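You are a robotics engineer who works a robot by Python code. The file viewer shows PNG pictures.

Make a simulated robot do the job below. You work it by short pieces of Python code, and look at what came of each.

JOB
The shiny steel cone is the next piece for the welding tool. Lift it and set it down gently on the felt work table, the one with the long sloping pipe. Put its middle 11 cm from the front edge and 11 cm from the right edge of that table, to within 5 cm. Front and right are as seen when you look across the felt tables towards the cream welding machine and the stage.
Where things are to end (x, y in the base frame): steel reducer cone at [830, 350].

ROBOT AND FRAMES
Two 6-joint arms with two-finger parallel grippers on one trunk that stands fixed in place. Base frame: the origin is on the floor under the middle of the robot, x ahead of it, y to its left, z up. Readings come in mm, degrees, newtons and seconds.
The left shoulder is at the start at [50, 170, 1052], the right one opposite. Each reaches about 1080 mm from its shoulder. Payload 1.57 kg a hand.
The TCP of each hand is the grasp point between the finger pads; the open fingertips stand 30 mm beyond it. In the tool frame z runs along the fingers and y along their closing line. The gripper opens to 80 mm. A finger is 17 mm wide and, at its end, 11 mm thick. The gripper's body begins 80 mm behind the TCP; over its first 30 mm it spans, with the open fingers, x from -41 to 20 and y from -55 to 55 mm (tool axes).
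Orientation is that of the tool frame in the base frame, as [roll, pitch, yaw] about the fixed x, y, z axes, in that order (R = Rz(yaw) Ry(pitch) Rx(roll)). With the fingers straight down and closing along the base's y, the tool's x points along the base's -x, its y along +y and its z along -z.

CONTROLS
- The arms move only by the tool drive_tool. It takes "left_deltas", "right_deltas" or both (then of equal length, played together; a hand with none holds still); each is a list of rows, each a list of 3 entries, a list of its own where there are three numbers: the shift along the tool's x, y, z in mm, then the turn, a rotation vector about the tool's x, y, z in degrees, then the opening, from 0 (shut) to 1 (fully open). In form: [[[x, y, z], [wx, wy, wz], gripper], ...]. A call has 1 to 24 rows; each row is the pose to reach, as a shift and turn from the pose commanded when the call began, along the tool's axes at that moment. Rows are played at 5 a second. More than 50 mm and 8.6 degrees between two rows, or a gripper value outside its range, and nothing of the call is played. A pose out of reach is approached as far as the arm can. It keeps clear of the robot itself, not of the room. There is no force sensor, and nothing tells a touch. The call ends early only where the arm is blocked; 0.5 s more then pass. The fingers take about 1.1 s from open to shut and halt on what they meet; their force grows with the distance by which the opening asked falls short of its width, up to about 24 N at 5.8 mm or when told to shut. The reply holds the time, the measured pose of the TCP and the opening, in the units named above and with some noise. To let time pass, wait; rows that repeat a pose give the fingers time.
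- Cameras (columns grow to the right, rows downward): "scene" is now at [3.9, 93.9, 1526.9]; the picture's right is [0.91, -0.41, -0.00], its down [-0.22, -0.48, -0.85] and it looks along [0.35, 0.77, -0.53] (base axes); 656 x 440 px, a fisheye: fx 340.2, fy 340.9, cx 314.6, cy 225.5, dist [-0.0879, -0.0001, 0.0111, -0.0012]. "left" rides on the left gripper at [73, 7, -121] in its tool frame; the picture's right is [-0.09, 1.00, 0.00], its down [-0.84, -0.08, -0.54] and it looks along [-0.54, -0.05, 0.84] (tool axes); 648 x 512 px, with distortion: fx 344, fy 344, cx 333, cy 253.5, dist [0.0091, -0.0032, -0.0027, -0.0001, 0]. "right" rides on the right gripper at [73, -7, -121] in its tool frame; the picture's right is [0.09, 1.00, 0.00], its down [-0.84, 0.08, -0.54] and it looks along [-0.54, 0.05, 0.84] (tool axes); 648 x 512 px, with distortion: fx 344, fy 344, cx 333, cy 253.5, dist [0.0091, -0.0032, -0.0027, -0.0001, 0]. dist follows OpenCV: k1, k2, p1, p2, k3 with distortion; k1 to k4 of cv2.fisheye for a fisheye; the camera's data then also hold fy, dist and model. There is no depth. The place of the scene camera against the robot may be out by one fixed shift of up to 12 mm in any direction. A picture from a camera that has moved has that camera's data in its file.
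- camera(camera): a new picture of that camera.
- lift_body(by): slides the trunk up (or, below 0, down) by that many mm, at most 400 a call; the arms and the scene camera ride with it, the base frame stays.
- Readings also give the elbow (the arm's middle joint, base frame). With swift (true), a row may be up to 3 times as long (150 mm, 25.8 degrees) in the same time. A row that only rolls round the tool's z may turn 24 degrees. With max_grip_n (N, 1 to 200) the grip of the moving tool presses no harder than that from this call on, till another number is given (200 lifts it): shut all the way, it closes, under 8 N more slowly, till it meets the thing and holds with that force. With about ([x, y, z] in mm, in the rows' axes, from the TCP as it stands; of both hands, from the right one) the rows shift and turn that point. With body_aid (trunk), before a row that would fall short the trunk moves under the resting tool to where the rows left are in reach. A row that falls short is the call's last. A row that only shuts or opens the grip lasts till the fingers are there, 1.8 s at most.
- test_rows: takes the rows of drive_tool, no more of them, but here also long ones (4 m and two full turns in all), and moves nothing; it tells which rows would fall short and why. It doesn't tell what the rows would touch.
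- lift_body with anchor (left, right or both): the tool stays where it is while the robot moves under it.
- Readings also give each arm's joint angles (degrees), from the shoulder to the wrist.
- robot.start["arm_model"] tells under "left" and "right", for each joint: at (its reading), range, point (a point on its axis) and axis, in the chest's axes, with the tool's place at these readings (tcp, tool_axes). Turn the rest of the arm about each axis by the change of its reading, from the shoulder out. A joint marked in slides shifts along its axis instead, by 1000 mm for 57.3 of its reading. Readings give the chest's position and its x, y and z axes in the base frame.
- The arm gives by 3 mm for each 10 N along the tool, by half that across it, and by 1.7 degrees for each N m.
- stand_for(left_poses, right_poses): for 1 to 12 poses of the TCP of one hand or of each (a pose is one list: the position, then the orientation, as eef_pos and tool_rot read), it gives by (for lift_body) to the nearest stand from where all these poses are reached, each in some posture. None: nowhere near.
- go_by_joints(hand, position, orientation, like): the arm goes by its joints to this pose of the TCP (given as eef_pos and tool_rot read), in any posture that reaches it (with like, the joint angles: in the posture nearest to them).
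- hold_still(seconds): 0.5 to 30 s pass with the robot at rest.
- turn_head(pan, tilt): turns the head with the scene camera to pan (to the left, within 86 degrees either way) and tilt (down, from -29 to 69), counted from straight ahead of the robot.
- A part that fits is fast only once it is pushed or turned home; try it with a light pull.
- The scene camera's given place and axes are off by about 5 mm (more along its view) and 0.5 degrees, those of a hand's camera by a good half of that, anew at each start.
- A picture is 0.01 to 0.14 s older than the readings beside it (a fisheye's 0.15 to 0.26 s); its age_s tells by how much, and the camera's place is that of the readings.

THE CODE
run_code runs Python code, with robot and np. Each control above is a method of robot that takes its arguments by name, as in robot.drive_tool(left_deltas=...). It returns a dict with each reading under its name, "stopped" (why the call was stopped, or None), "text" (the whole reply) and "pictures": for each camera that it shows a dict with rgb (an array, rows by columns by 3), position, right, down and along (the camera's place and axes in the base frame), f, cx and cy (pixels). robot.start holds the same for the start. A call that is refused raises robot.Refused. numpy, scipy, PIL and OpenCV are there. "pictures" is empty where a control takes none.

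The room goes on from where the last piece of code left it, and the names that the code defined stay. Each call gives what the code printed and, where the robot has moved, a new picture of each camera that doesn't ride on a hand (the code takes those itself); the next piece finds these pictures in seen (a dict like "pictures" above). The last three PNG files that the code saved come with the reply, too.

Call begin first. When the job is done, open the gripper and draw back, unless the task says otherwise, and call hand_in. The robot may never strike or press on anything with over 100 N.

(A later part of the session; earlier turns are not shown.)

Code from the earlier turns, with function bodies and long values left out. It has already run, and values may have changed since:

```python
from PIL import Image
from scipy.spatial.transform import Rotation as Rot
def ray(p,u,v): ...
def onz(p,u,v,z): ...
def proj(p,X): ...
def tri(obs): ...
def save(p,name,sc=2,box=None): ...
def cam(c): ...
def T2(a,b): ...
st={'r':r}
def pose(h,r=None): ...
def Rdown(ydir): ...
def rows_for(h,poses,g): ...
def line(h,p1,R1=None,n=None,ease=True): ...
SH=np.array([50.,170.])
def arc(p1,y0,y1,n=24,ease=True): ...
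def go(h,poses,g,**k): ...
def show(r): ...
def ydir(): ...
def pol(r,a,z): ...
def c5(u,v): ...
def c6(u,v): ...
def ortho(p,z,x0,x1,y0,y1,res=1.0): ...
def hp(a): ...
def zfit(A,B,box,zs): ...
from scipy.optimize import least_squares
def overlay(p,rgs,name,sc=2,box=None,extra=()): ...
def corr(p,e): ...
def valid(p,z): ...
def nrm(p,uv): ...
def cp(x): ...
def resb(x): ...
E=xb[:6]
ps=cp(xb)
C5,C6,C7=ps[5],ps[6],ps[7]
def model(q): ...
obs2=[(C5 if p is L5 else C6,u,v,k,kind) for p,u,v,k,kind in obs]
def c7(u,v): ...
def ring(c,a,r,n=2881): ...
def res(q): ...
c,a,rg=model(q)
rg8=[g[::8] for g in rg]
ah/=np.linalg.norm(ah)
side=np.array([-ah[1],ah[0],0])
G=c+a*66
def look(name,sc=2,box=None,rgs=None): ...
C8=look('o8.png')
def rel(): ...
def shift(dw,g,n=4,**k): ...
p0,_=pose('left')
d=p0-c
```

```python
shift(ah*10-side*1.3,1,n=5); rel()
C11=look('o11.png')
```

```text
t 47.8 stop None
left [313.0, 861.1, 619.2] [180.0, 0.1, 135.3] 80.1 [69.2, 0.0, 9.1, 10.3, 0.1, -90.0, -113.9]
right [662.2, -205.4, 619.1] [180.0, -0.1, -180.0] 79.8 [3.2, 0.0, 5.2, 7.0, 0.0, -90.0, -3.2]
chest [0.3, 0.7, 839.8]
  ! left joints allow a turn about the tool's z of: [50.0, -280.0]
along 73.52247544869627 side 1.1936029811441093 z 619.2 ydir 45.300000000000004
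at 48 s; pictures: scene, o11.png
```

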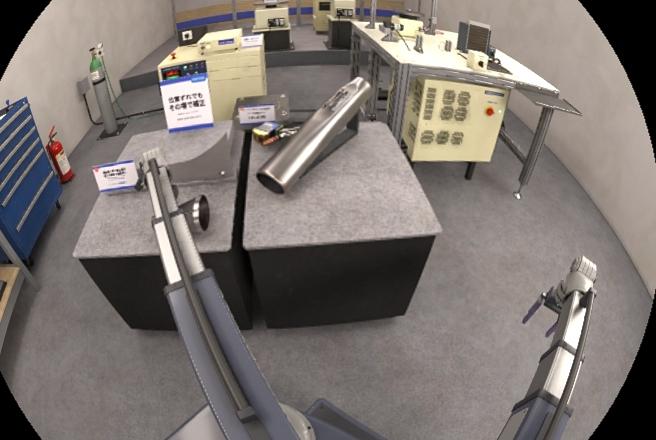

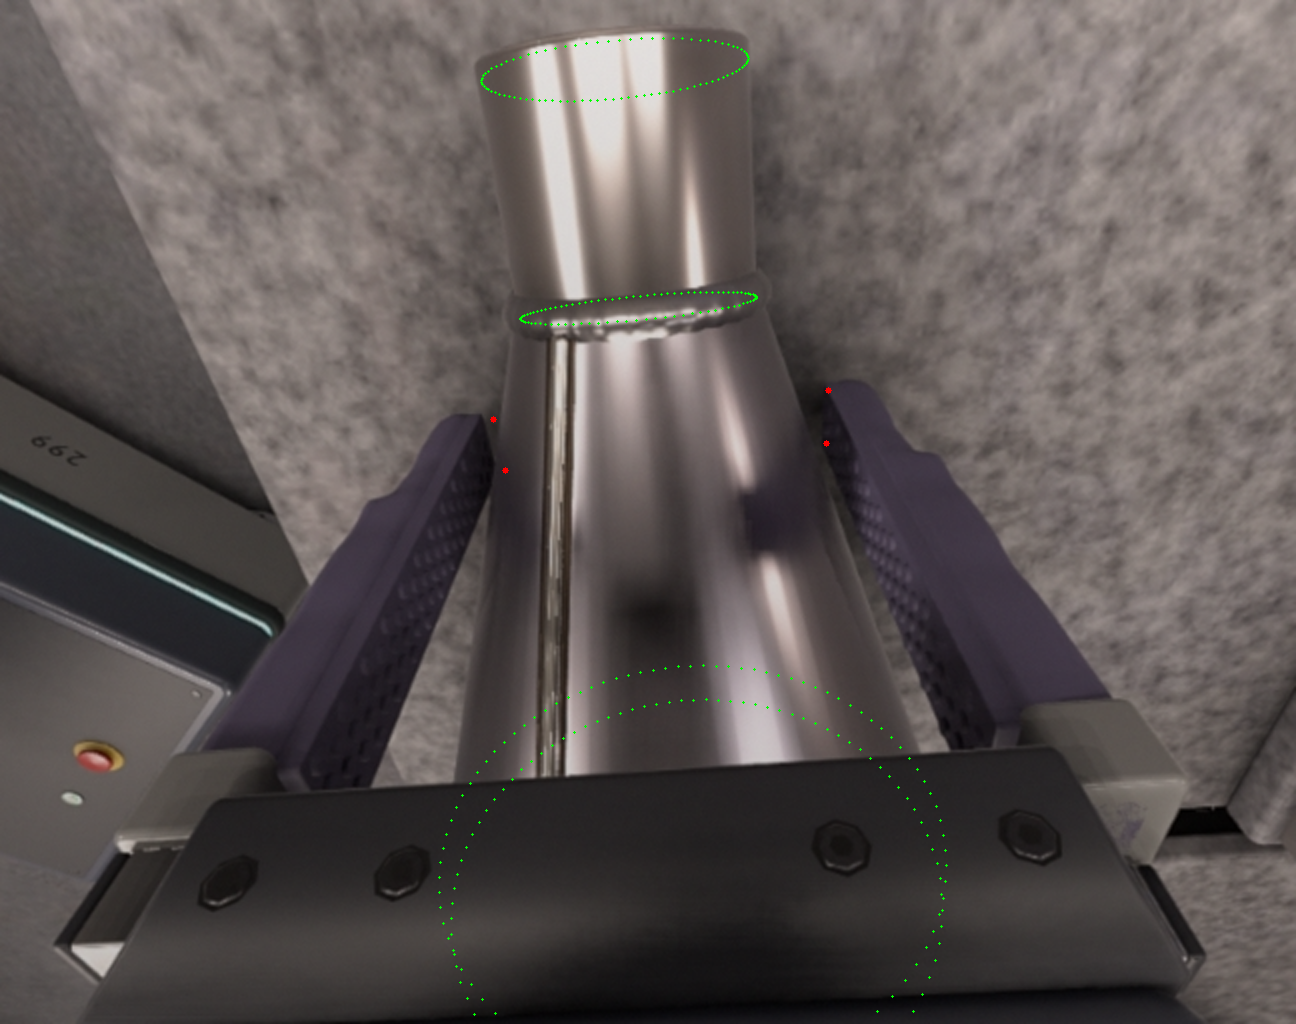

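```python
z3=[0,0,0]
show(robot.drive_tool(left_deltas=[[z3,z3,0]]*4)); rel()
C12=look('o12.png')
```

```text
t 49.2 stop None
left [313.2, 861.6, 619.2] [-179.9, 0.2, 135.3] 75.9 [69.2, 0.0, 9.1, 10.3, 0.1, -90.1, -114.0]
right [662.2, -205.5, 619.1] [180.0, -0.1, -180.0] 79.8 [3.2, 0.0, 5.2, 7.1, 0.0, -90.0, -3.2]
chest [0.3, 0.6, 839.8]
  ! left joints allow a turn about the tool's z of: [50.0, -280.0]
along 73.30930144034471 side 1.6881298683437083 z 619.2 ydir 45.299650934504044
at 49 s; pictures: scene, o12.png
```

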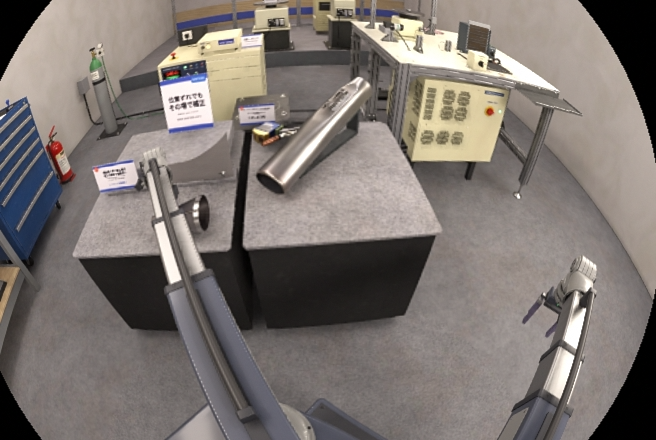

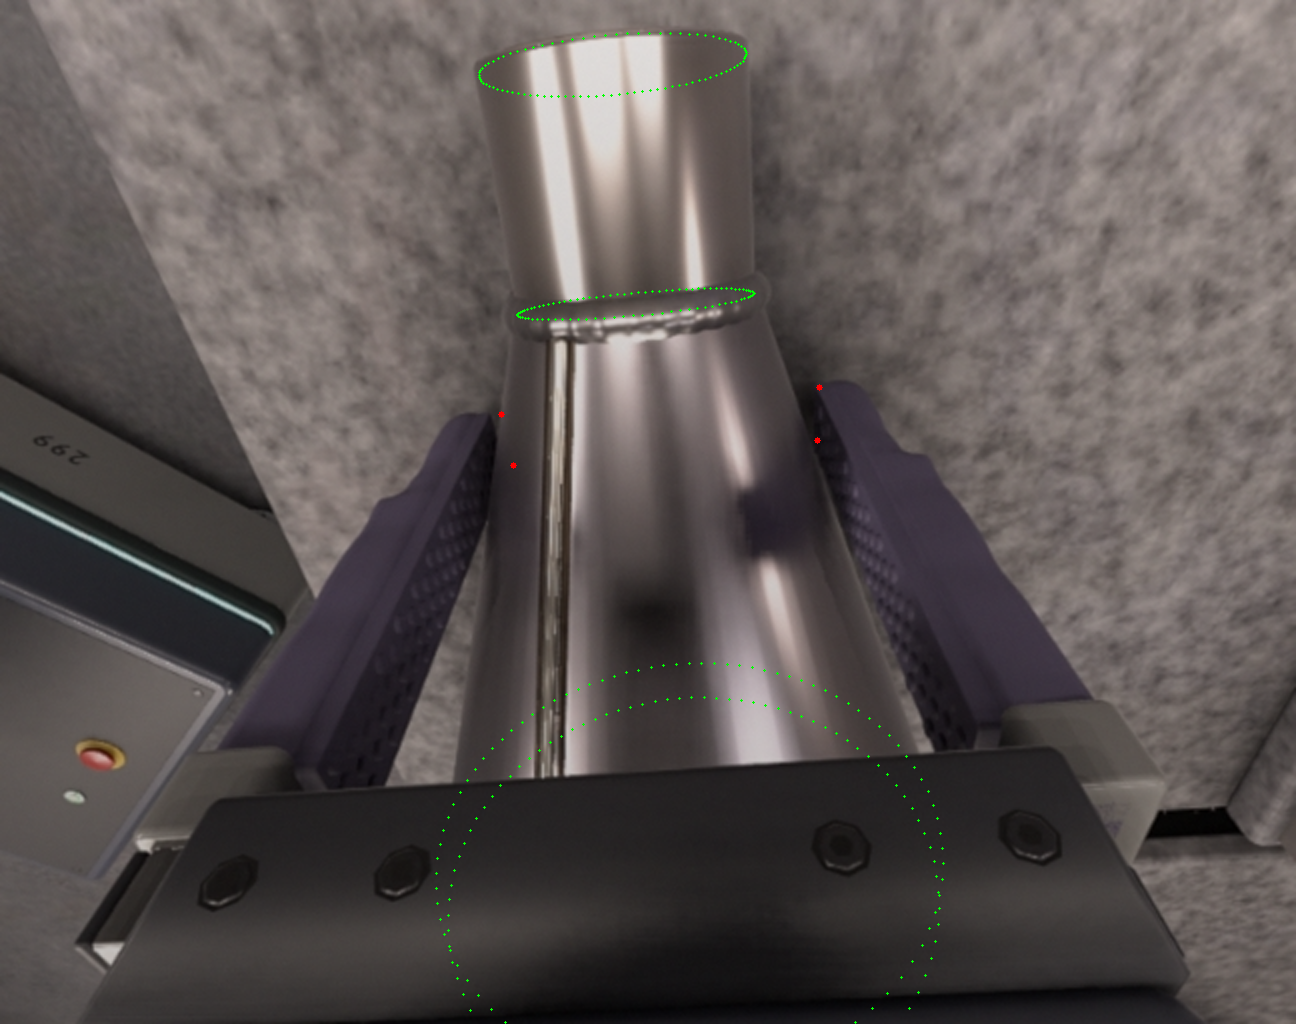

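```python
Sg=seen['scene']; pg,Rg=pose('left')
show(robot.lift_body(by=12)); 
show(robot.hold_still(seconds=1))
C13=cam('left'); save(C13,'l13.png',2)
Sx=cam('scene')
Image.fromarray(np.hstack([Sg['rgb'][170:260,140:240],Sx['rgb'][170:260,140:240]])).resize((1200,540),Image.LANCZOS).save('sc.png')
```

```text
t 50.1 stop None
left [312.1, 861.2, 630.3] [-179.9, 0.4, 135.4] 75.0 [69.2, 0.0, 9.1, 10.3, 0.2, -90.1, -113.9]
right [662.4, -203.9, 632.8] [180.0, -0.1, -180.0] 79.8 [3.3, 0.0, 5.2, 7.1, 0.0, -90.1, -3.3]
chest [0.2, 0.2, 851.6]
t 51.1 stop None
left [313.7, 860.2, 630.5] [-179.9, 0.3, 135.4] 74.9 [69.2, 0.0, 9.1, 10.3, 0.2, -90.1, -113.9]
right [662.4, -203.9, 632.7] [180.0, -0.1, -180.0] 79.8 [3.3, 0.0, 5.2, 7.1, 0.0, -90.0, -3.3]
chest [0.2, 0.2, 851.5]
at 51 s; pictures: scene, l13.png, sc.png
```

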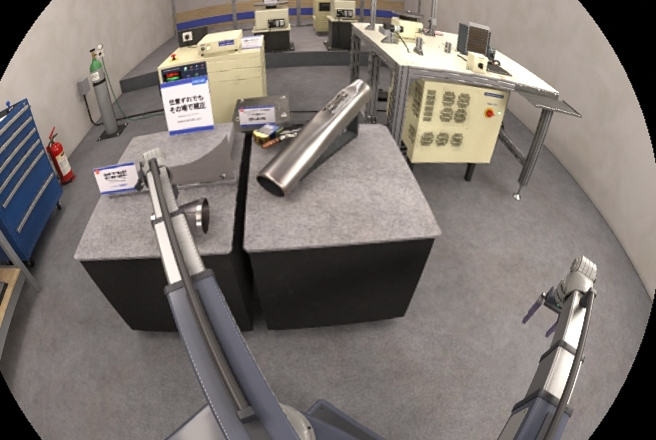

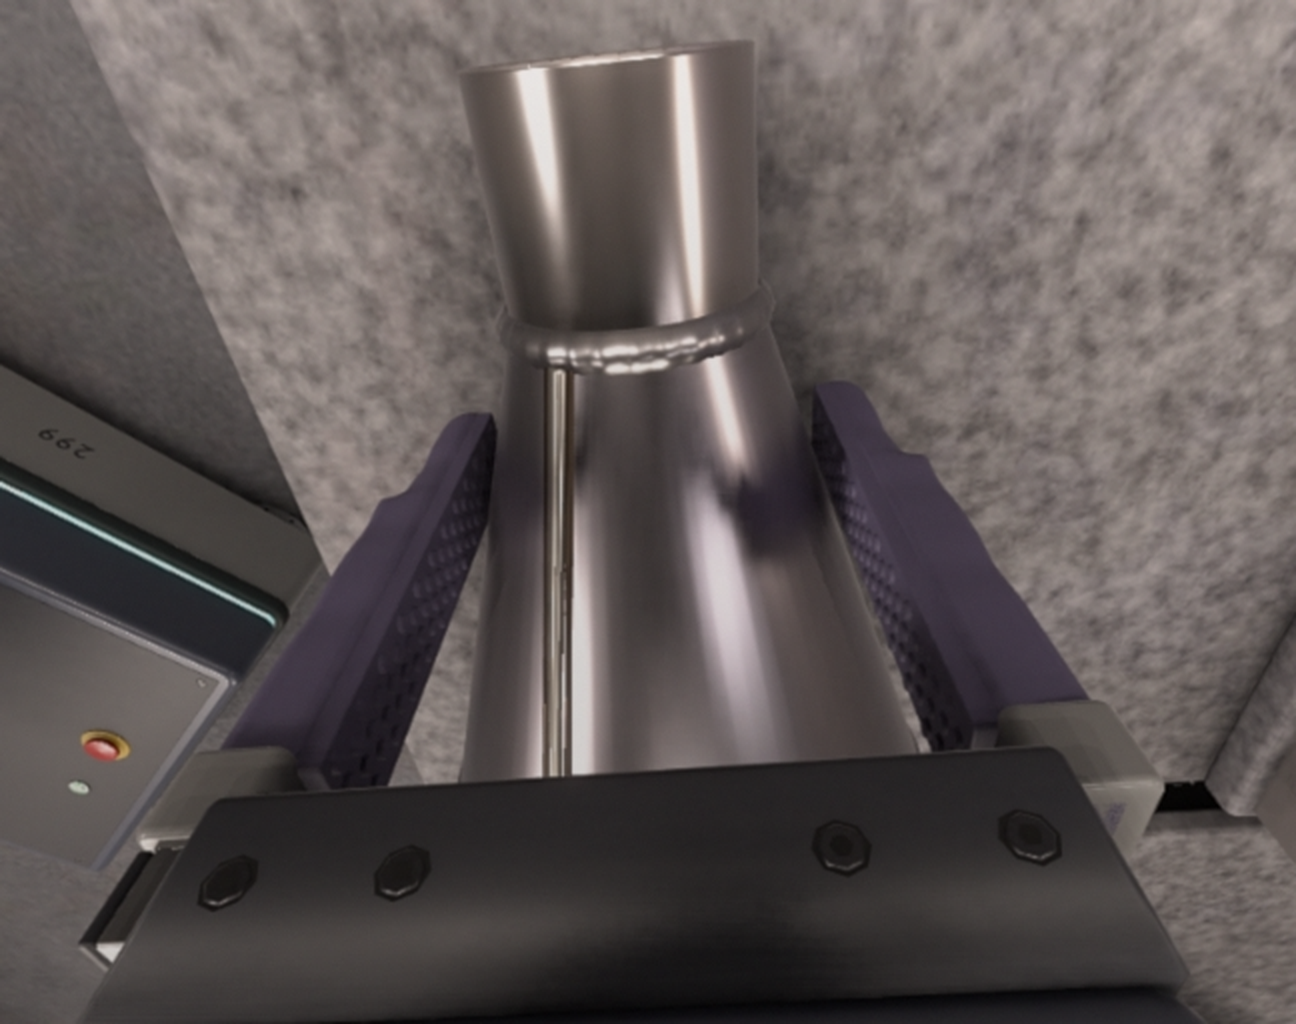

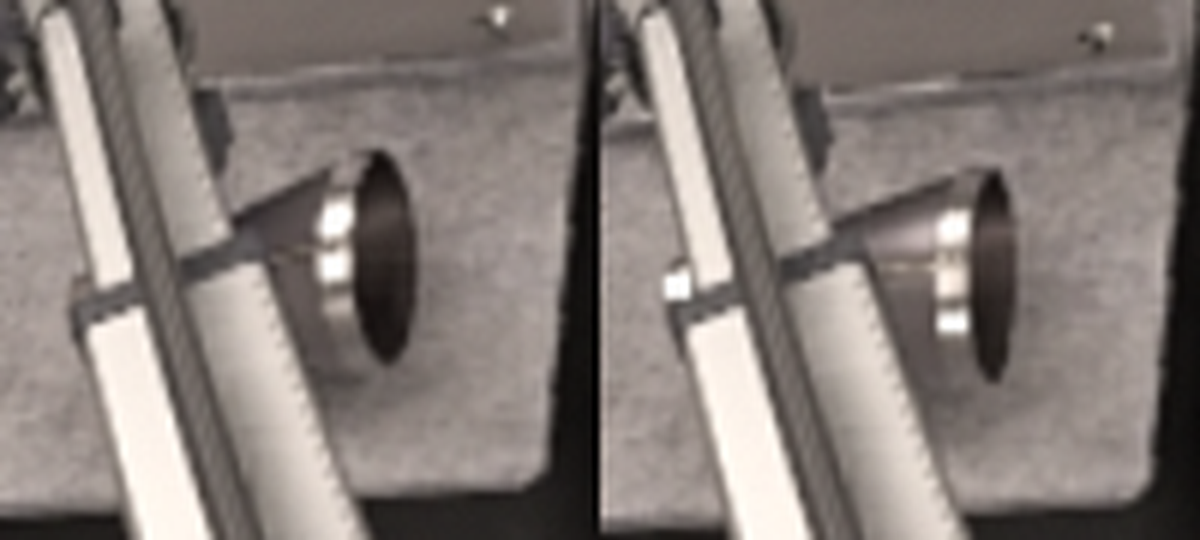

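```python
show(robot.lift_body(by=10)); 
show(robot.hold_still(seconds=1))
C14=cam('left'); save(C14,'l14.png',2)
Sy=cam('scene')
Image.fromarray(np.hstack([Sx['rgb'][170:260,140:240],Sy['rgb'][170:260,140:240]])).resize((1200,540),Image.LANCZOS).save('sc.png')
```

```text
t 52.0 stop None
left [312.7, 860.8, 640.8] [-179.8, 0.3, 135.3] 74.7 [69.2, 0.0, 9.1, 10.3, 0.2, -90.1, -114.0]
right [661.5, -203.7, 640.4] [180.0, -0.1, -180.0] 79.8 [3.2, 0.0, 5.2, 7.0, 0.0, -90.1, -3.3]
chest [0.3, 0.8, 862.1]
t 53.0 stop None
left [312.7, 860.9, 640.8] [-179.8, 0.3, 135.3] 74.7 [69.2, 0.0, 9.1, 10.3, 0.2, -90.1, -113.9]
right [661.3, -203.7, 640.3] [180.0, -0.1, -180.0] 79.8 [3.3, 0.0, 5.2, 7.0, 0.0, -90.0, -3.3]
chest [0.3, 0.8, 862.1]
at 53 s; pictures: scene, l14.png, sc.png
```

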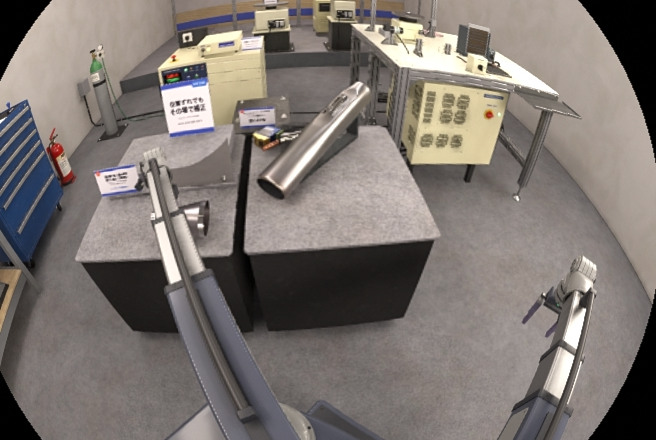

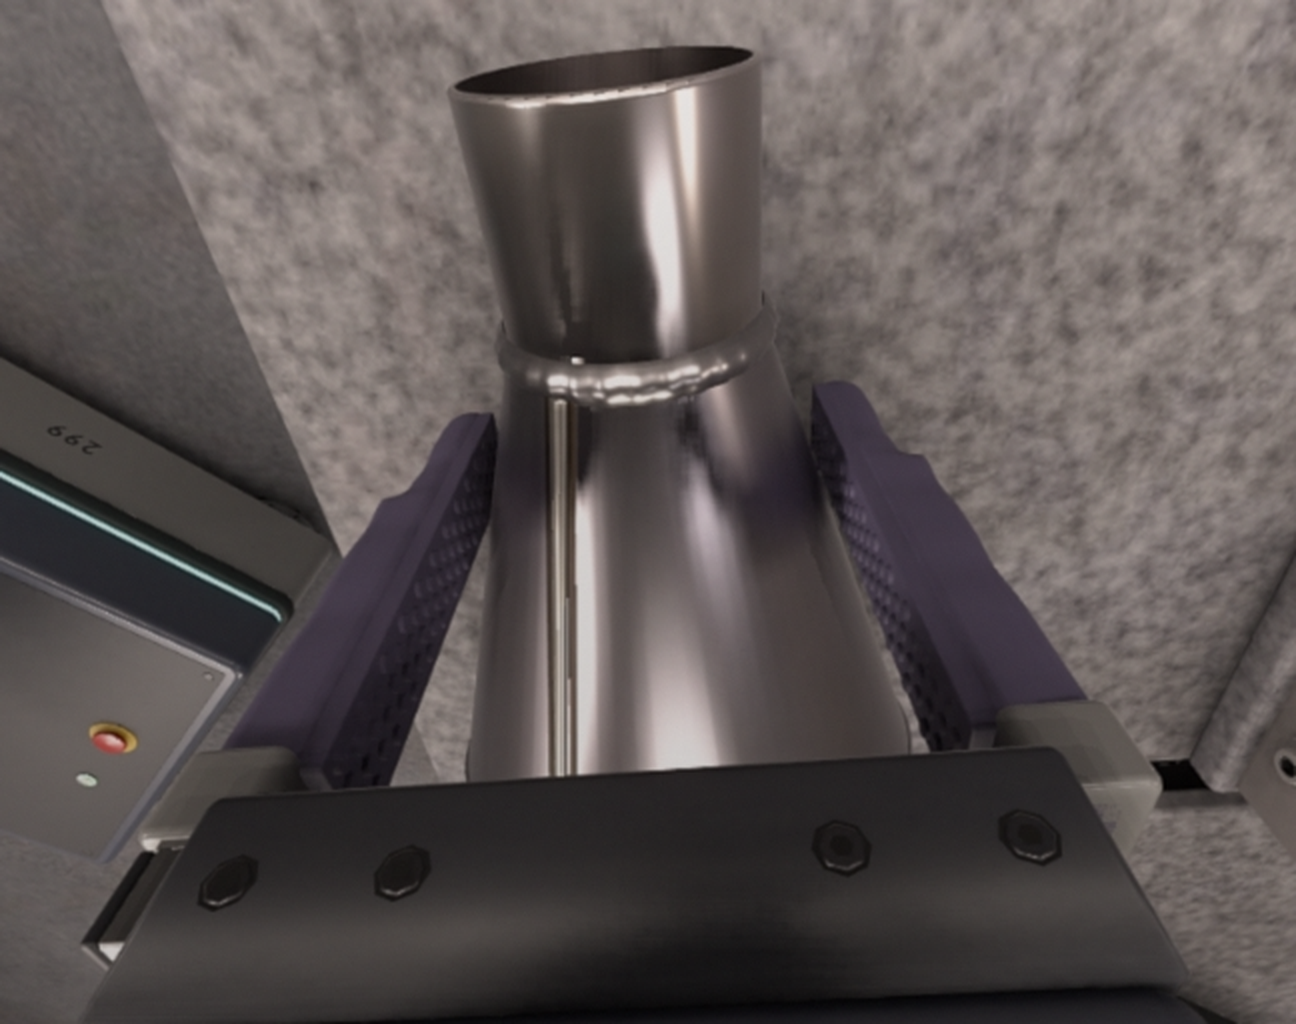

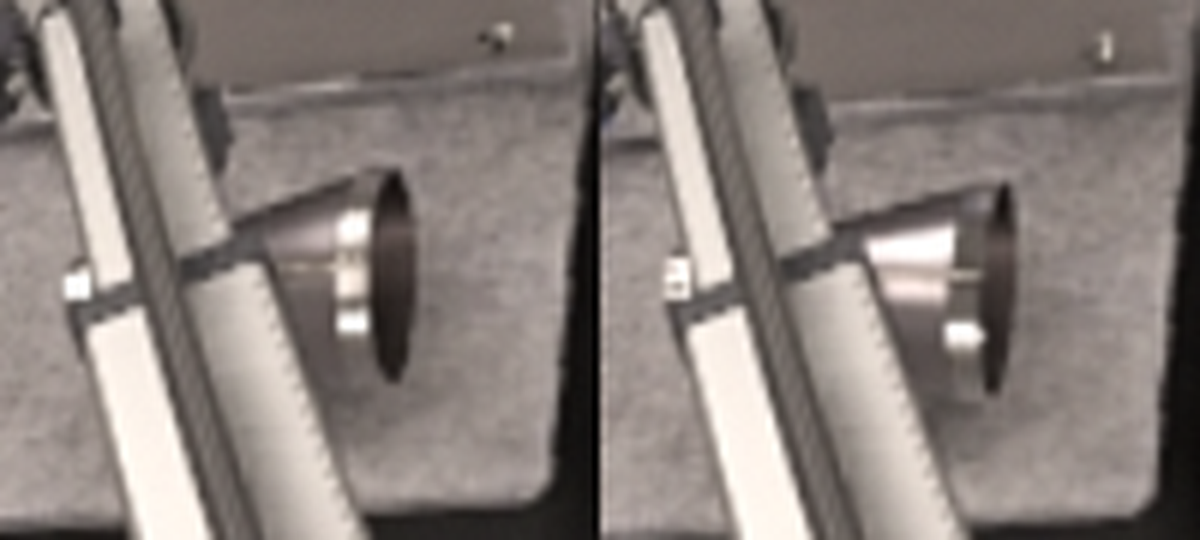

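```python
show(robot.lift_body(by=-12)); show(robot.lift_body(by=-7)); show(robot.lift_body(by=-3)); rel()
C15=cam('left')
show(robot.drive_tool(left_deltas=[[z3,z3,1]]*4))
C16=look('o16.png'); save(C15,'l15.png',2)
```

```text
t 53.9 stop None
left [312.7, 860.8, 628.6] [-179.9, 0.1, 135.2] 74.3 [69.1, 0.0, 9.1, 10.3, 0.0, -90.0, -113.9]
right [662.4, -203.3, 629.4] [180.0, -0.1, -180.0] 79.8 [3.3, 0.0, 5.2, 7.1, 0.0, -90.1, -3.3]
chest [-0.2, 1.4, 849.2]
t 54.5 stop None
left [312.4, 860.1, 621.9] [-179.9, 0.2, 135.3] 74.1 [69.2, 0.0, 9.1, 10.3, 0.1, -90.1, -113.9]
right [662.3, -203.9, 622.4] [180.0, -0.1, -180.0] 79.8 [3.2, 0.0, 5.2, 7.0, 0.0, -90.0, -3.2]
chest [-0.3, 0.4, 843.4]
t 55.6 stop None
left [312.5, 862.1, 618.5] [-179.9, 0.2, 135.2] 73.5 [69.2, 0.0, 9.1, 10.3, 0.2, -90.1, -114.0]
right [662.8, -205.2, 620.4] [180.0, -0.1, -180.0] 79.8 [3.3, 0.0, 5.2, 7.0, 0.0, -90.0, -3.3]
chest [0.6, 1.7, 839.6]
along 72.46107302600508 side 1.5449217781153037 z 618.5 ydir 45.19965093450403
t 57.4 stop None
left [311.4, 860.8, 618.9] [-179.9, 0.3, 135.1] 80.0 [69.2, 0.0, 9.1, 10.3, 0.2, -90.2, -114.0]
right [662.9, -205.1, 620.2] [180.0, -0.1, -180.0] 79.8 [3.3, 0.0, 5.2, 7.0, 0.0, -90.0, -3.3]
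chest [0.7, 1.9, 839.5]
  ! left joints allow a turn about the tool's z of: [50.0, -280.0]
at 57 s; pictures: scene, o16.png, l15.png
```

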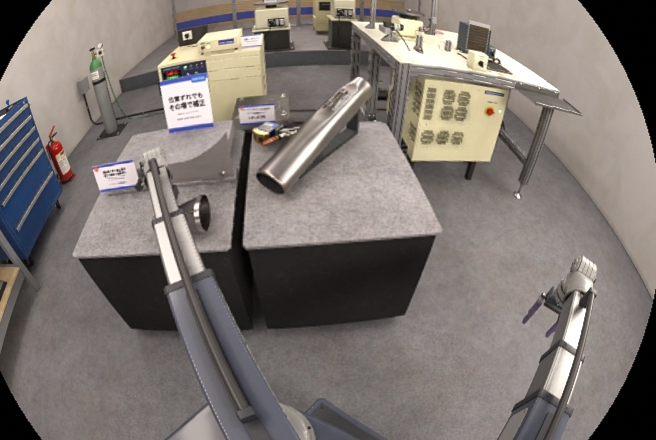

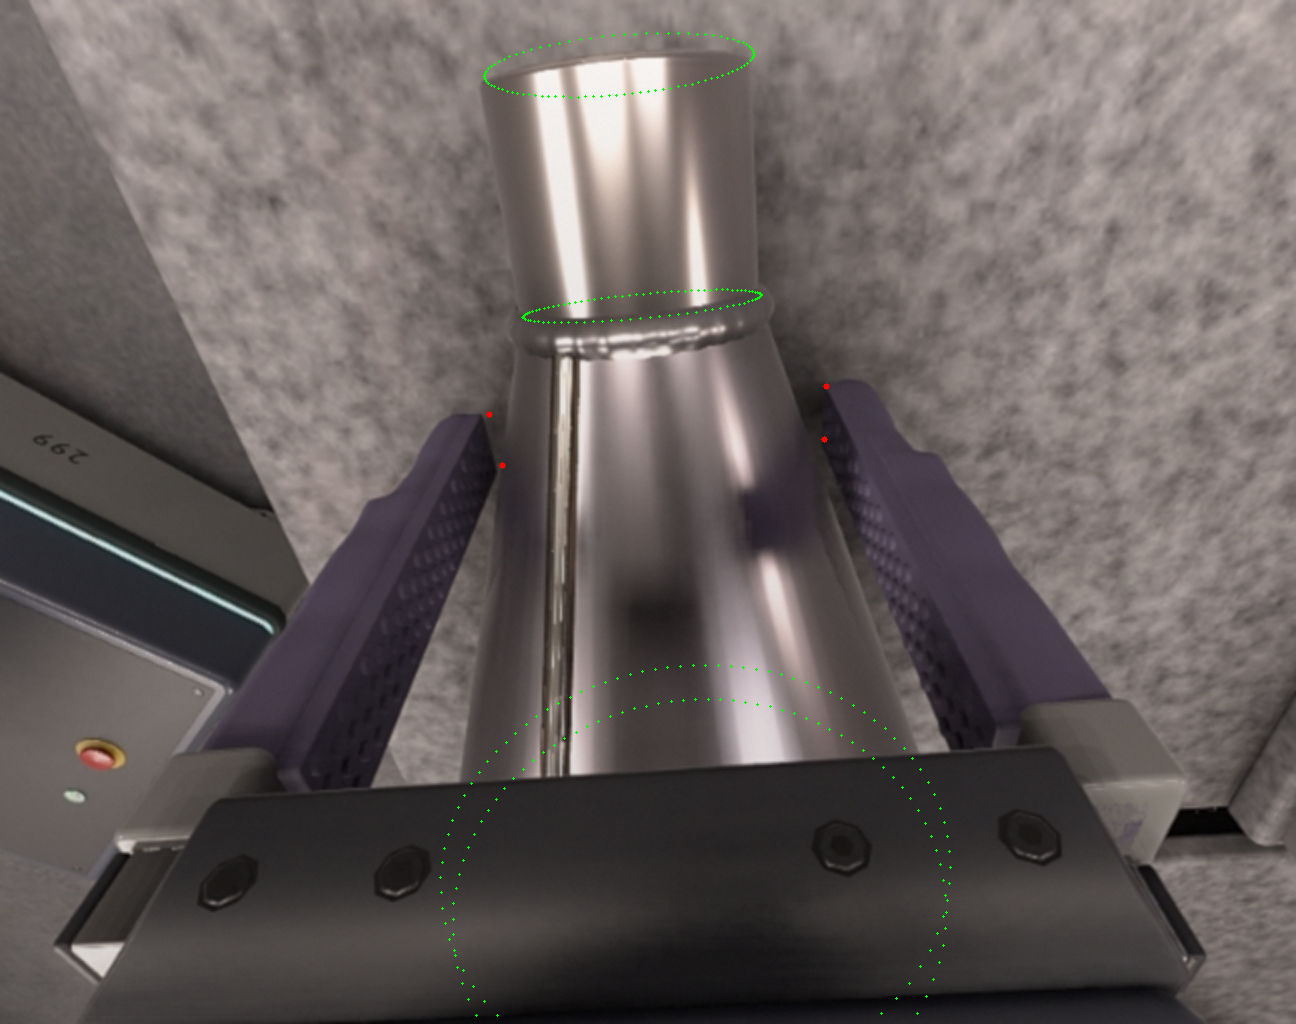

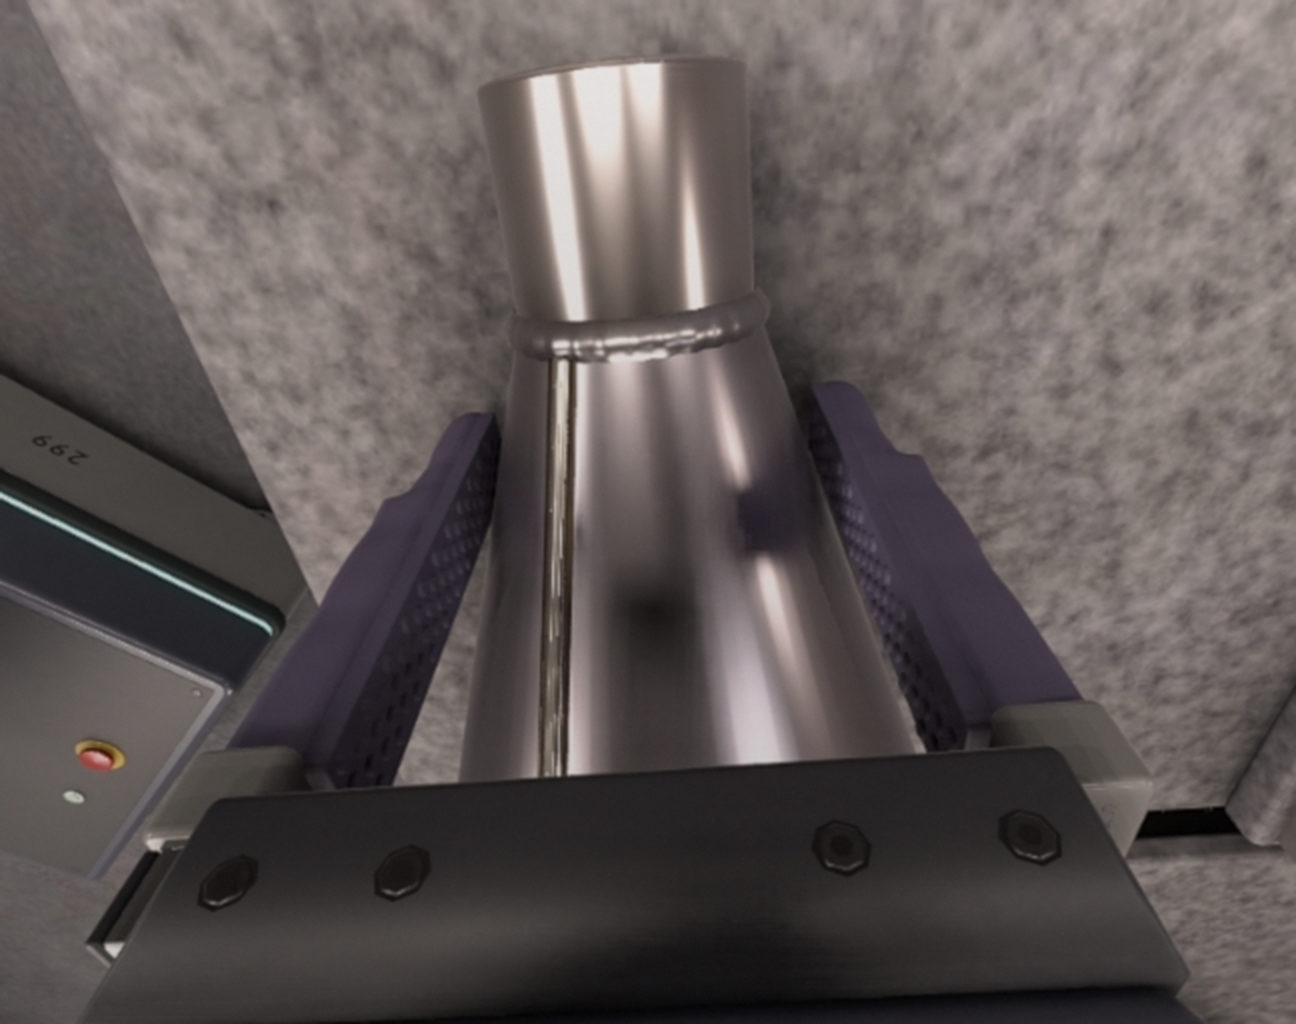

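```python
shift(-ah*8,1,n=3)
show(robot.lift_body(by=150))
C17=corr(cam('left'),E); save(C17,'l17.png',2)
show(robot.lift_body(by=130))
C18=corr(cam('left'),E); save(C18,'l18.png',2)
C4=ps[4]
print(tri([(C4,487/1.5,234/1.5),(C5,563/1.5,392/1.5)]))
for uv in [(487,234),(572,171),(525,205)]: print([onz(C4,uv[0]/1.5,uv[1]/1.5,z) for z in(630,680)])
```

```text
t 58.3 stop None
left [306.8, 864.4, 618.1] [-179.9, 0.3, 135.1] 80.0 [69.8, 0.0, 9.2, 10.4, 0.2, -90.2, -114.5]
right [662.9, -205.1, 620.2] [180.0, -0.1, -180.0] 79.8 [3.3, 0.0, 5.2, 7.0, 0.0, -90.0, -3.3]
chest [0.7, 1.9, 839.5]
  ! left joints allow a turn about the tool's z of: [50.0, -280.0]
t 60.5 stop None
left [306.6, 865.3, 769.3] [-179.9, 0.3, 135.1] 80.0 [69.8, 0.0, 9.2, 10.4, 0.2, -90.2, -114.6]
right [661.3, -202.9, 769.9] [180.0, -0.1, -180.0] 79.8 [3.2, 0.0, 5.2, 7.0, 0.0, -90.0, -3.2]
chest [0.5, 1.0, 988.5]
t 62.6 stop None
left [308.1, 865.9, 900.2] [-179.9, 0.3, 135.1] 80.0 [69.7, 0.0, 9.2, 10.4, 0.2, -90.2, -114.5]
right [660.9, -202.8, 900.2] [180.0, -0.1, -180.0] 79.8 [3.2, 0.0, 5.2, 7.0, 0.0, -90.0, -3.2]
chest [1.0, 0.8, 1119.5]
(array([619.92, 662.38, 626.16]), [0.5, 0.5])
[array([618.74, 662.69, 630.  ]), array([606.3 , 672.33, 680.  ])]
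[array([612.17, 783.4 , 630.  ]), array([600.26, 783.33, 680.  ])]
[array([614.85, 719.15, 630.  ]), array([602.73, 724.25, 680.  ])]
at 63 s; pictures: scene, l17.png, l18.png
```

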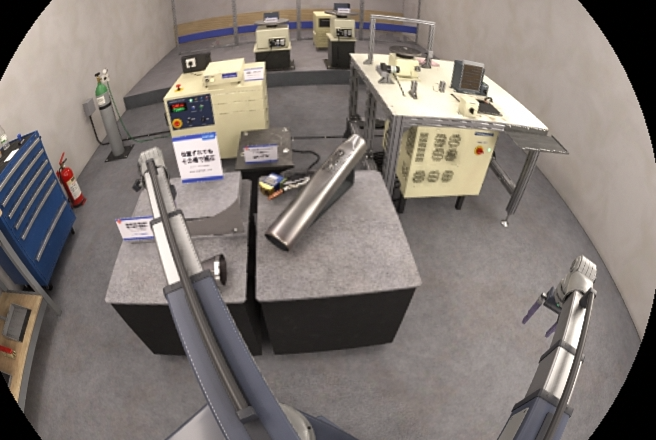

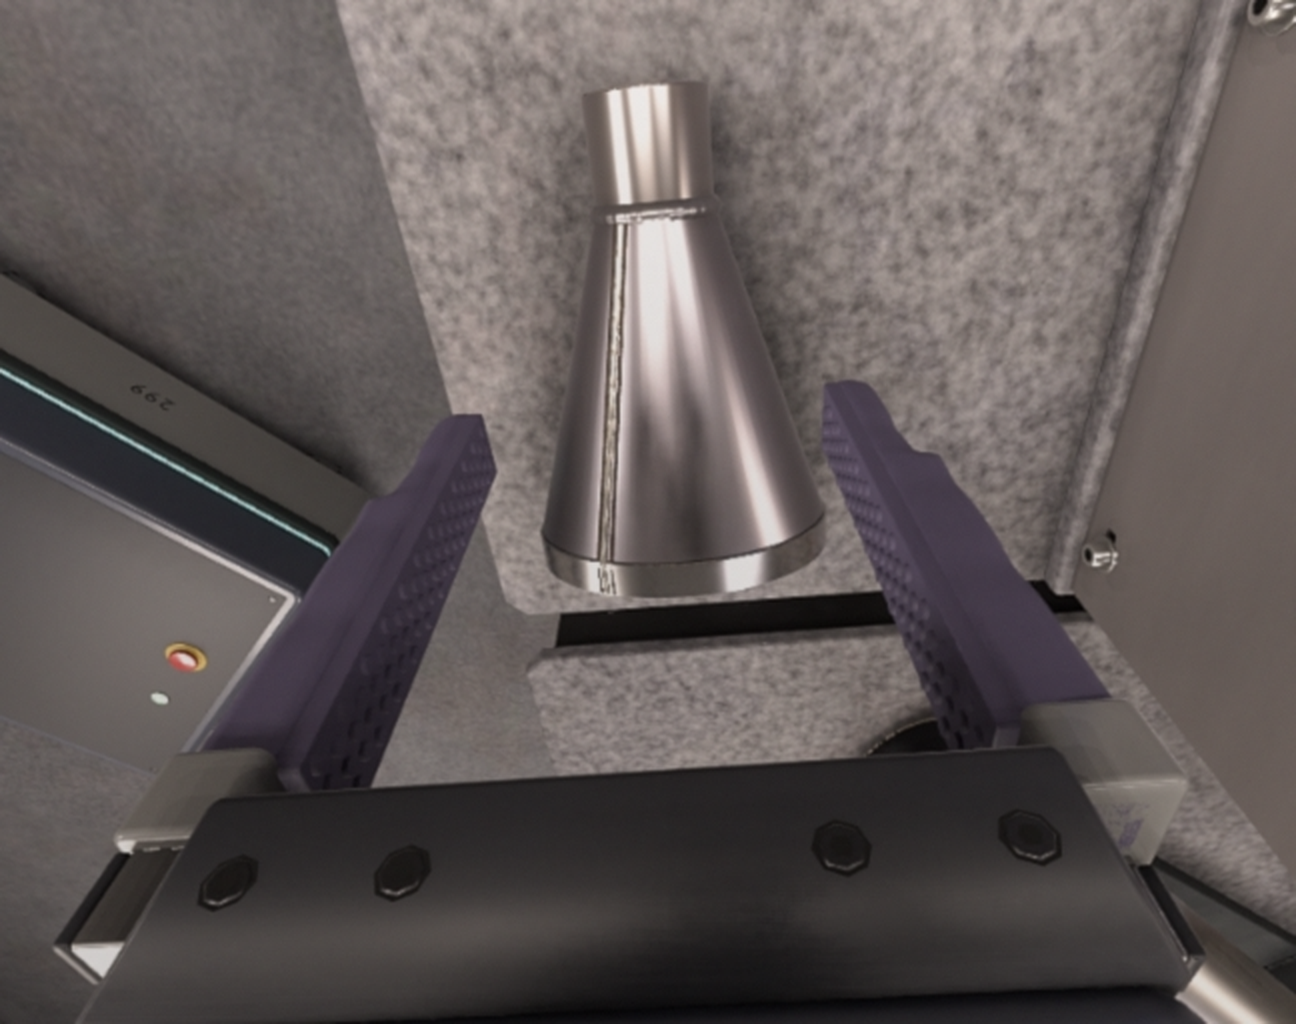

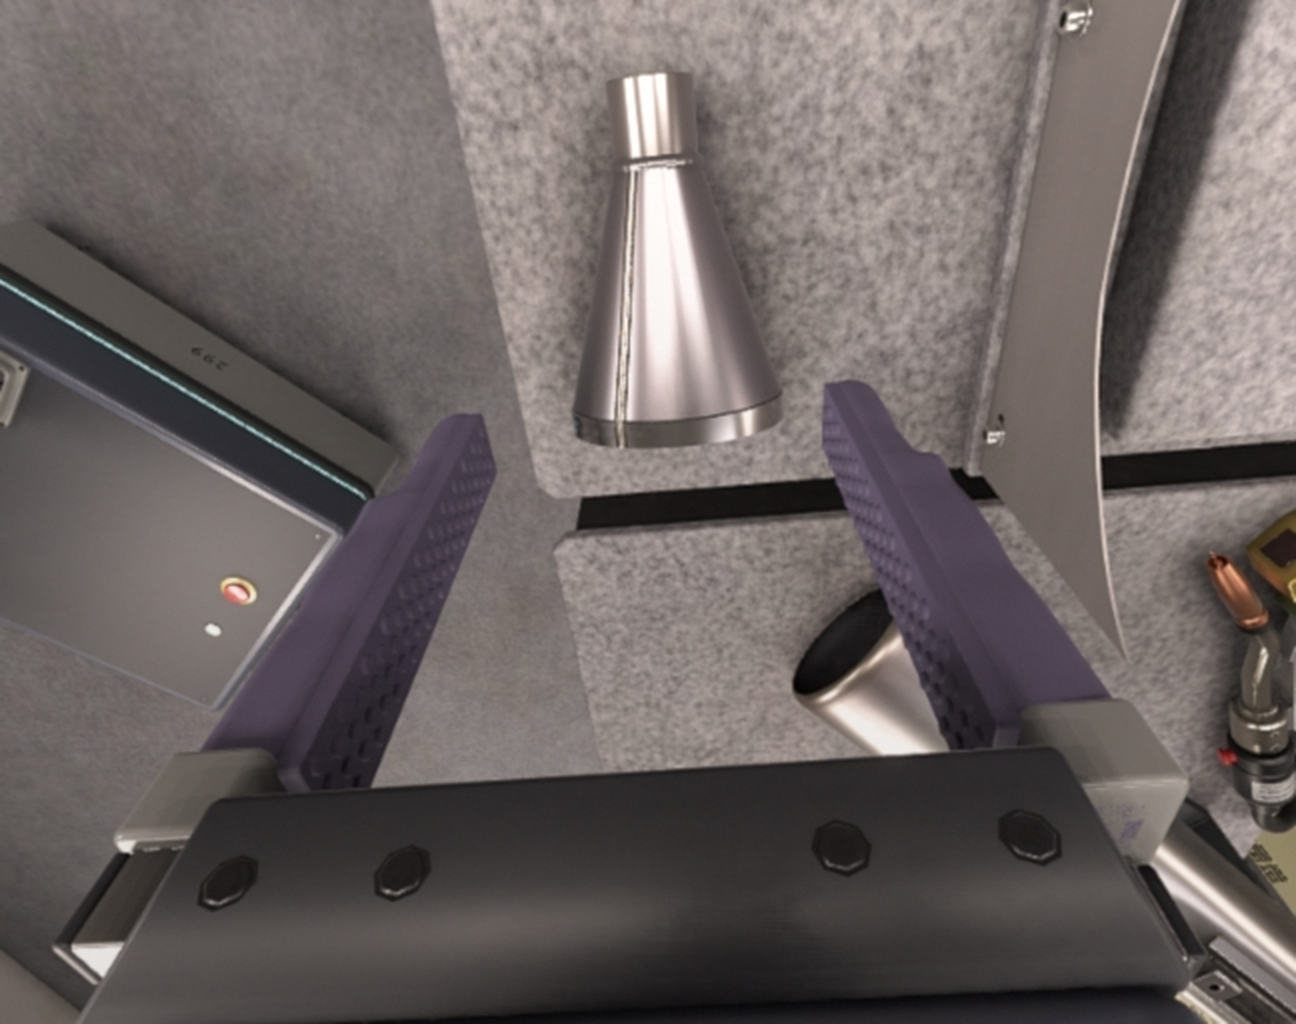

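```python
def ering(c,a,rh,rv,n=1441):
    u=np.cross(a,[0,0,1.]);u/=np.linalg.norm(u);v=np.cross(u,a);t=np.linspace(0,2*np.pi,n)
    return c+rh*np.outer(np.cos(t),u)+rv*np.outer(np.sin(t),v)
def model2(q,new=True):
    x,y,z,az,tilt,r1,r2,l1,l2,l3,v1,v2,dx,dy,daz=q; tilt=np.radians(tilt)
    if new: x+=dx;y+=dy;az+=daz
    a=np.array([np.cos(np.radians(az))*np.cos(tilt),np.sin(np.radians(az))*np.cos(tilt),np.sin(tilt)]);c=np.array([x,y,z])
    return c,a,[ering(c,a,r1,v1),ering(c+a*l1,a,r1,v1),ering(c+a*(l1+l2),a,r2,v2),ering(c+a*(l1+l2+l3),a,r2,v2)]
def h2(p,u,v): return (p,(u+.5)/2-.5,(v+.5)/2-.5)
obs3=[(*o,False) for o in obs2]
for p,new,lst in [(C8,False,[((543,548),2,'L'),((833,528),2,'R'),((680,576),2,'on'),((680,608),3,'on'),((650,86),0,'on')]),
  (C17,True,[((583,96),0,'L'),((708,85),0,'R'),((645,84),0,'on'),((542,535),2,'L'),((825,512),2,'R'),((680,563),2,'on'),((680,596),3,'on'),((655,213),1,'on')]),
  (C18,True,[((607,82),0,'L'),((693,76),0,'R'),((650,73),0,'on'),((573,410),2,'L'),((781,394),2,'R'),((678,419),2,'on'),((678,445),3,'on'),((657,162),1,'on')])]:
    for uv,k,kind in lst: obs3.append((*h2(p,*uv),k,kind,new))
def res2(q):
    m={n:model2(q,n)[2] for n in(False,True)};out=[]
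    for p,u,v,k,kind,new in obs3:
        g=m[new][k];uv=proj(p,g)
        if kind=='L': i=uv[:,0].argmin(); out+= [uv[i,0]-u,0.1*(uv[i,1]-v)]
        elif kind=='R': i=uv[:,0].argmax(); out+= [uv[i,0]-u,0.1*(uv[i,1]-v)]
        elif kind=='T': i=uv[:,1].argmin(); out+= [0.1*(uv[i,0]-u),uv[i,1]-v]
        elif kind=='B': i=uv[:,1].argmax(); out+= [0.1*(uv[i,0]-u),uv[i,1]-v]
        elif kind=='near':
            o=np.array(p['position']);dd=np.linalg.norm(g-o,axis=1);w=uv[dd<np.median(dd)]; i=abs(w[:,1]-v).argmin(); out.append(w[i,0]-u)
        else: out.append(uv[360,1]-v)
    return np.array(out)
q0=np.array([260,912,600,-45,11,22.6,63,38,127,14,22,55,2,-2,0.5])
f=least_squares(lambda d:res2(q0+d-1),np.ones(15),diff_step=0.1,loss='soft_l1'); q2=q0+f.x-1
print(q2,np.abs(f.fun).max())
c,a,rg=model2(q2); rg8=[g[::4] for g in rg]
print([g[:,2].min() for g in rg]); top=[g[360] for g in rg]; print(top)
ah=a.copy();ah[2]=0;ah/=np.linalg.norm(ah); side=np.array([-ah[1],ah[0],0])
for i in(1,2): d=top[i+1]-top[i]; print('slope',np.degrees(np.arctan2(d[2],d@ah)))
overlay(C17,rg8,'o17.png'); overlay(C7,[g[::4] for g in model2(q2,False)[2]],'o7.png',4,(200,240,480,420))
```

```text
[259.63 913.23 600.01 -45.03   7.76  22.43  65.11  38.23 129.33  15.62
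  24.    46.29   0.48  -0.87   0.03] 1.4596451355074578
[np.float64(576.2299194949933), np.float64(581.3915045737905), np.float64(576.7602851038794), np.float64(578.8685344620064)]
[array([257.81, 914.65, 623.78]), array([284.6 , 887.86, 628.95]), array([373.08, 799.38, 668.5 ]), array([384.02, 788.44, 670.61])]
slope 17.54020094186018
slope 7.758936231844519
at 63 s; pictures: o17.png, o7.png
```

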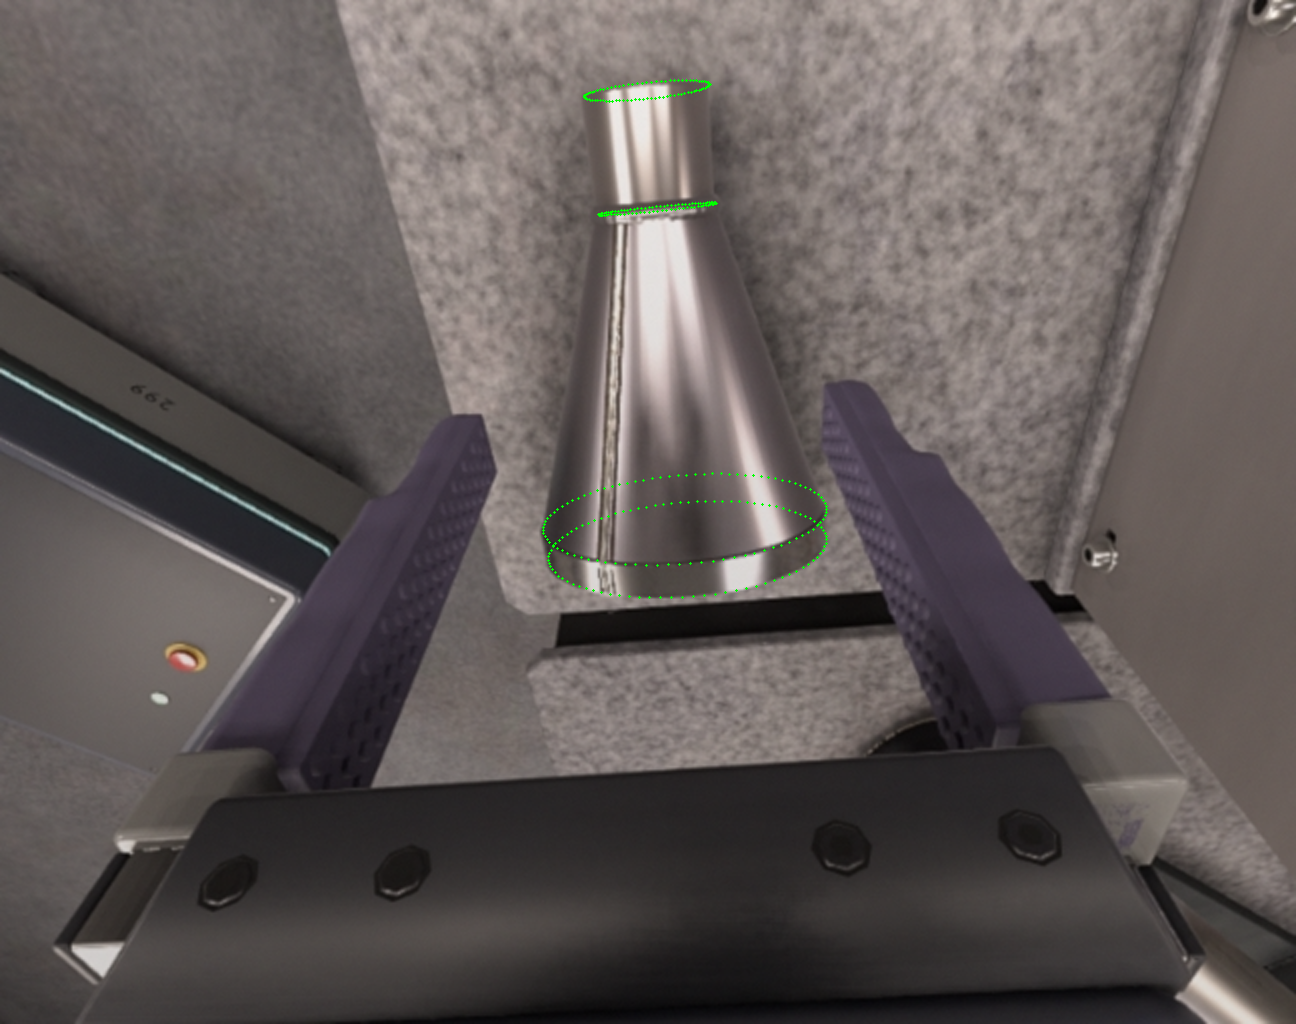

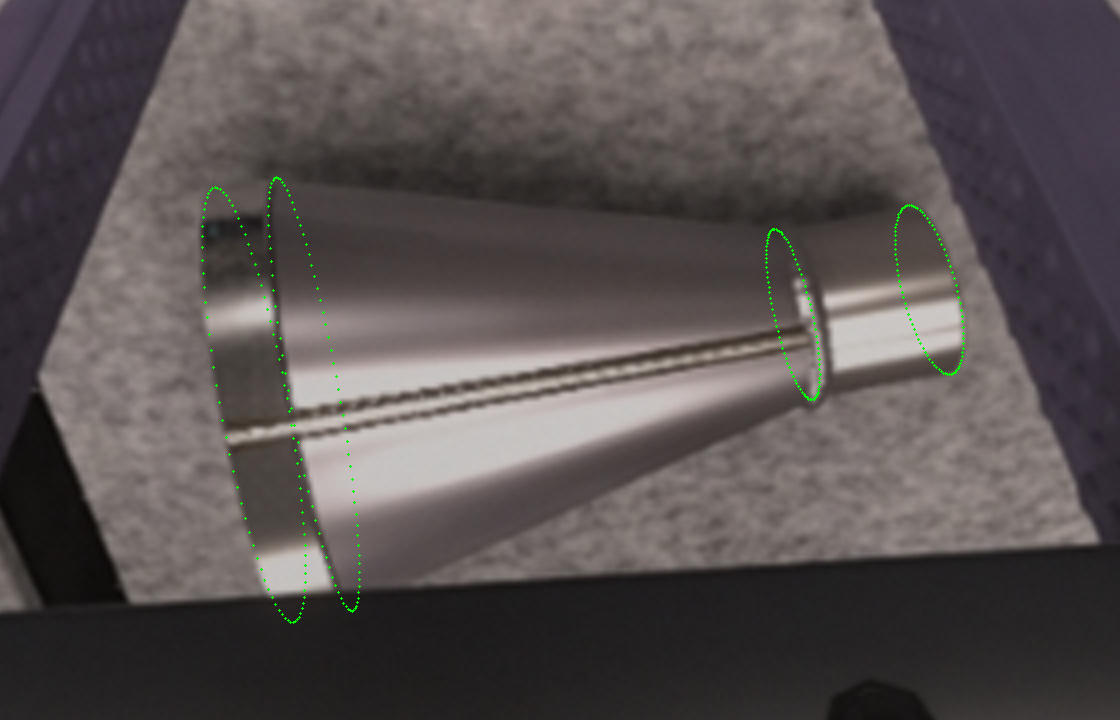

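```python
def wrist():
    p,R=pose('left'); return p-220*R.as_matrix()[:,2]
def wpath(W1,R1,n=24,ease=True):
    p0,R0=pose('left');W0=wrist()
    u=W0[:2]-SH;v=np.array(W1[:2])-SH
    r0,r1=np.linalg.norm(u),np.linalg.norm(v);t0,t1=np.arctan2(u[1],u[0]),np.arctan2(v[1],v[0])
    rv=(R0.inv()*R1).as_rotvec();ts=np.arange(1,n+1)/n
    if ease: ts=0.5-0.5*np.cos(np.pi*ts)
    out=[]
    for t in ts:
        R=R0*Rot.from_rotvec(rv*t);an=t0+(t1-t0)*t
        W=np.array([*(SH+(r0+(r1-r0)*t)*np.array([np.cos(an),np.sin(an)])),W0[2]])
        out.append((W+220*R.as_matrix()[:,2],R))
    return out
th=np.radians(15)
zt_=-ah*np.cos(th)-np.array([0,0,1])*np.sin(th); xt_=-side; yt_=np.cross(zt_,xt_)
RG=Rot.from_matrix(np.stack([xt_,yt_,zt_],1))
rim=top[3]-np.array([0,0,0.5])
TG=rim+zt_*25
WG=TG-220*zt_; Wpre=WG-zt_*80
print(TG,WG,Wpre,RG.as_euler('xyz',degrees=True),yt_)
print(robot.stand_for(left_poses=[[*TG.tolist(),*RG.as_euler('xyz',degrees=True).tolist()]]))
go('left',wpath(Wpre,Rdown(135)),1)
P=wpath(Wpre,RG); print(robot.test_rows(left_deltas=rows_for('left',P,1))['text'])
```

```text
[366.95 805.51 663.64] [517.21 655.24 720.58] [571.85 600.6  741.28] [ 105.    0. -135.] [-0.18  0.18  0.97]
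{'stopped': None, 'text': 'by: -400.0', 'by': -400.0, 'pictures': {}}
t 67.8 stop None
left [571.5, 599.2, 899.4] [179.7, -0.1, -135.2] 80.0 [39.4, 0.0, 7.3, 8.4, -0.3, -90.1, 5.5]
right [661.1, -203.2, 900.0] [180.0, -0.1, -180.0] 79.8 [3.2, 0.0, 5.2, 7.0, 0.0, -90.0, -3.2]
chest [0.9, 0.6, 1120.5]
  ! left joints allow a turn about the tool's z of: [0.0, 0.0]
every row is in reach
at 68 s; pictures: scene
```

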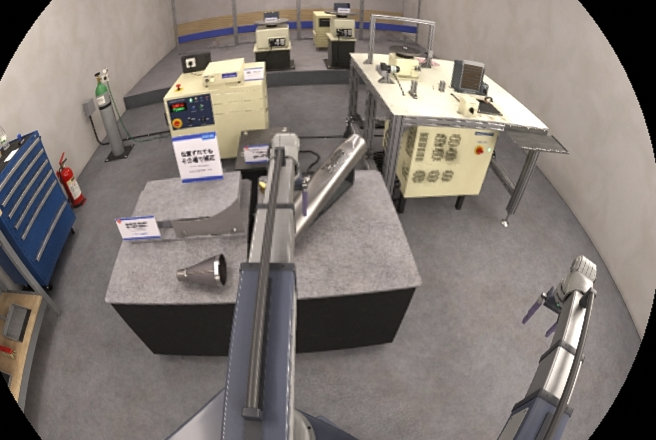

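```python
go('left',wpath(Wpre,RG),0.6)
print(wrist())
show(robot.lift_body(by=-270)); print(wrist())
C19=look('o19.png')
save(cam('scene'),'s.png',3,(120,100,440,340))
```

```text
t 73.4 stop None
left [420.4, 751.6, 1061.5] [105.3, 0.1, -134.8] 47.9 [39.6, 0.0, 7.4, 8.4, -74.6, -95.4, 1.7]
right [661.1, -203.2, 900.0] [180.0, -0.1, -180.0] 79.8 [3.2, 0.0, 5.2, 7.0, 0.0, -90.0, -3.2]
chest [0.9, 0.7, 1120.5]
  ! left joints allow a turn about the tool's z of: [170.0, -170.0]
[ 570.9   602.   1119.55]
t 76.8 stop None
left [420.6, 749.7, 791.4] [105.3, 0.1, -134.8] 47.9 [39.6, 0.0, 7.4, 8.4, -74.6, -95.4, 1.7]
right [661.7, -204.0, 628.8] [180.0, -0.1, -180.0] 79.8 [3.2, 0.0, 5.2, 7.0, 0.0, -90.0, -3.2]
chest [-0.4, 0.8, 848.8]
[571.1  600.1  849.45]
at 77 s; pictures: scene, o19.png, s.png
```

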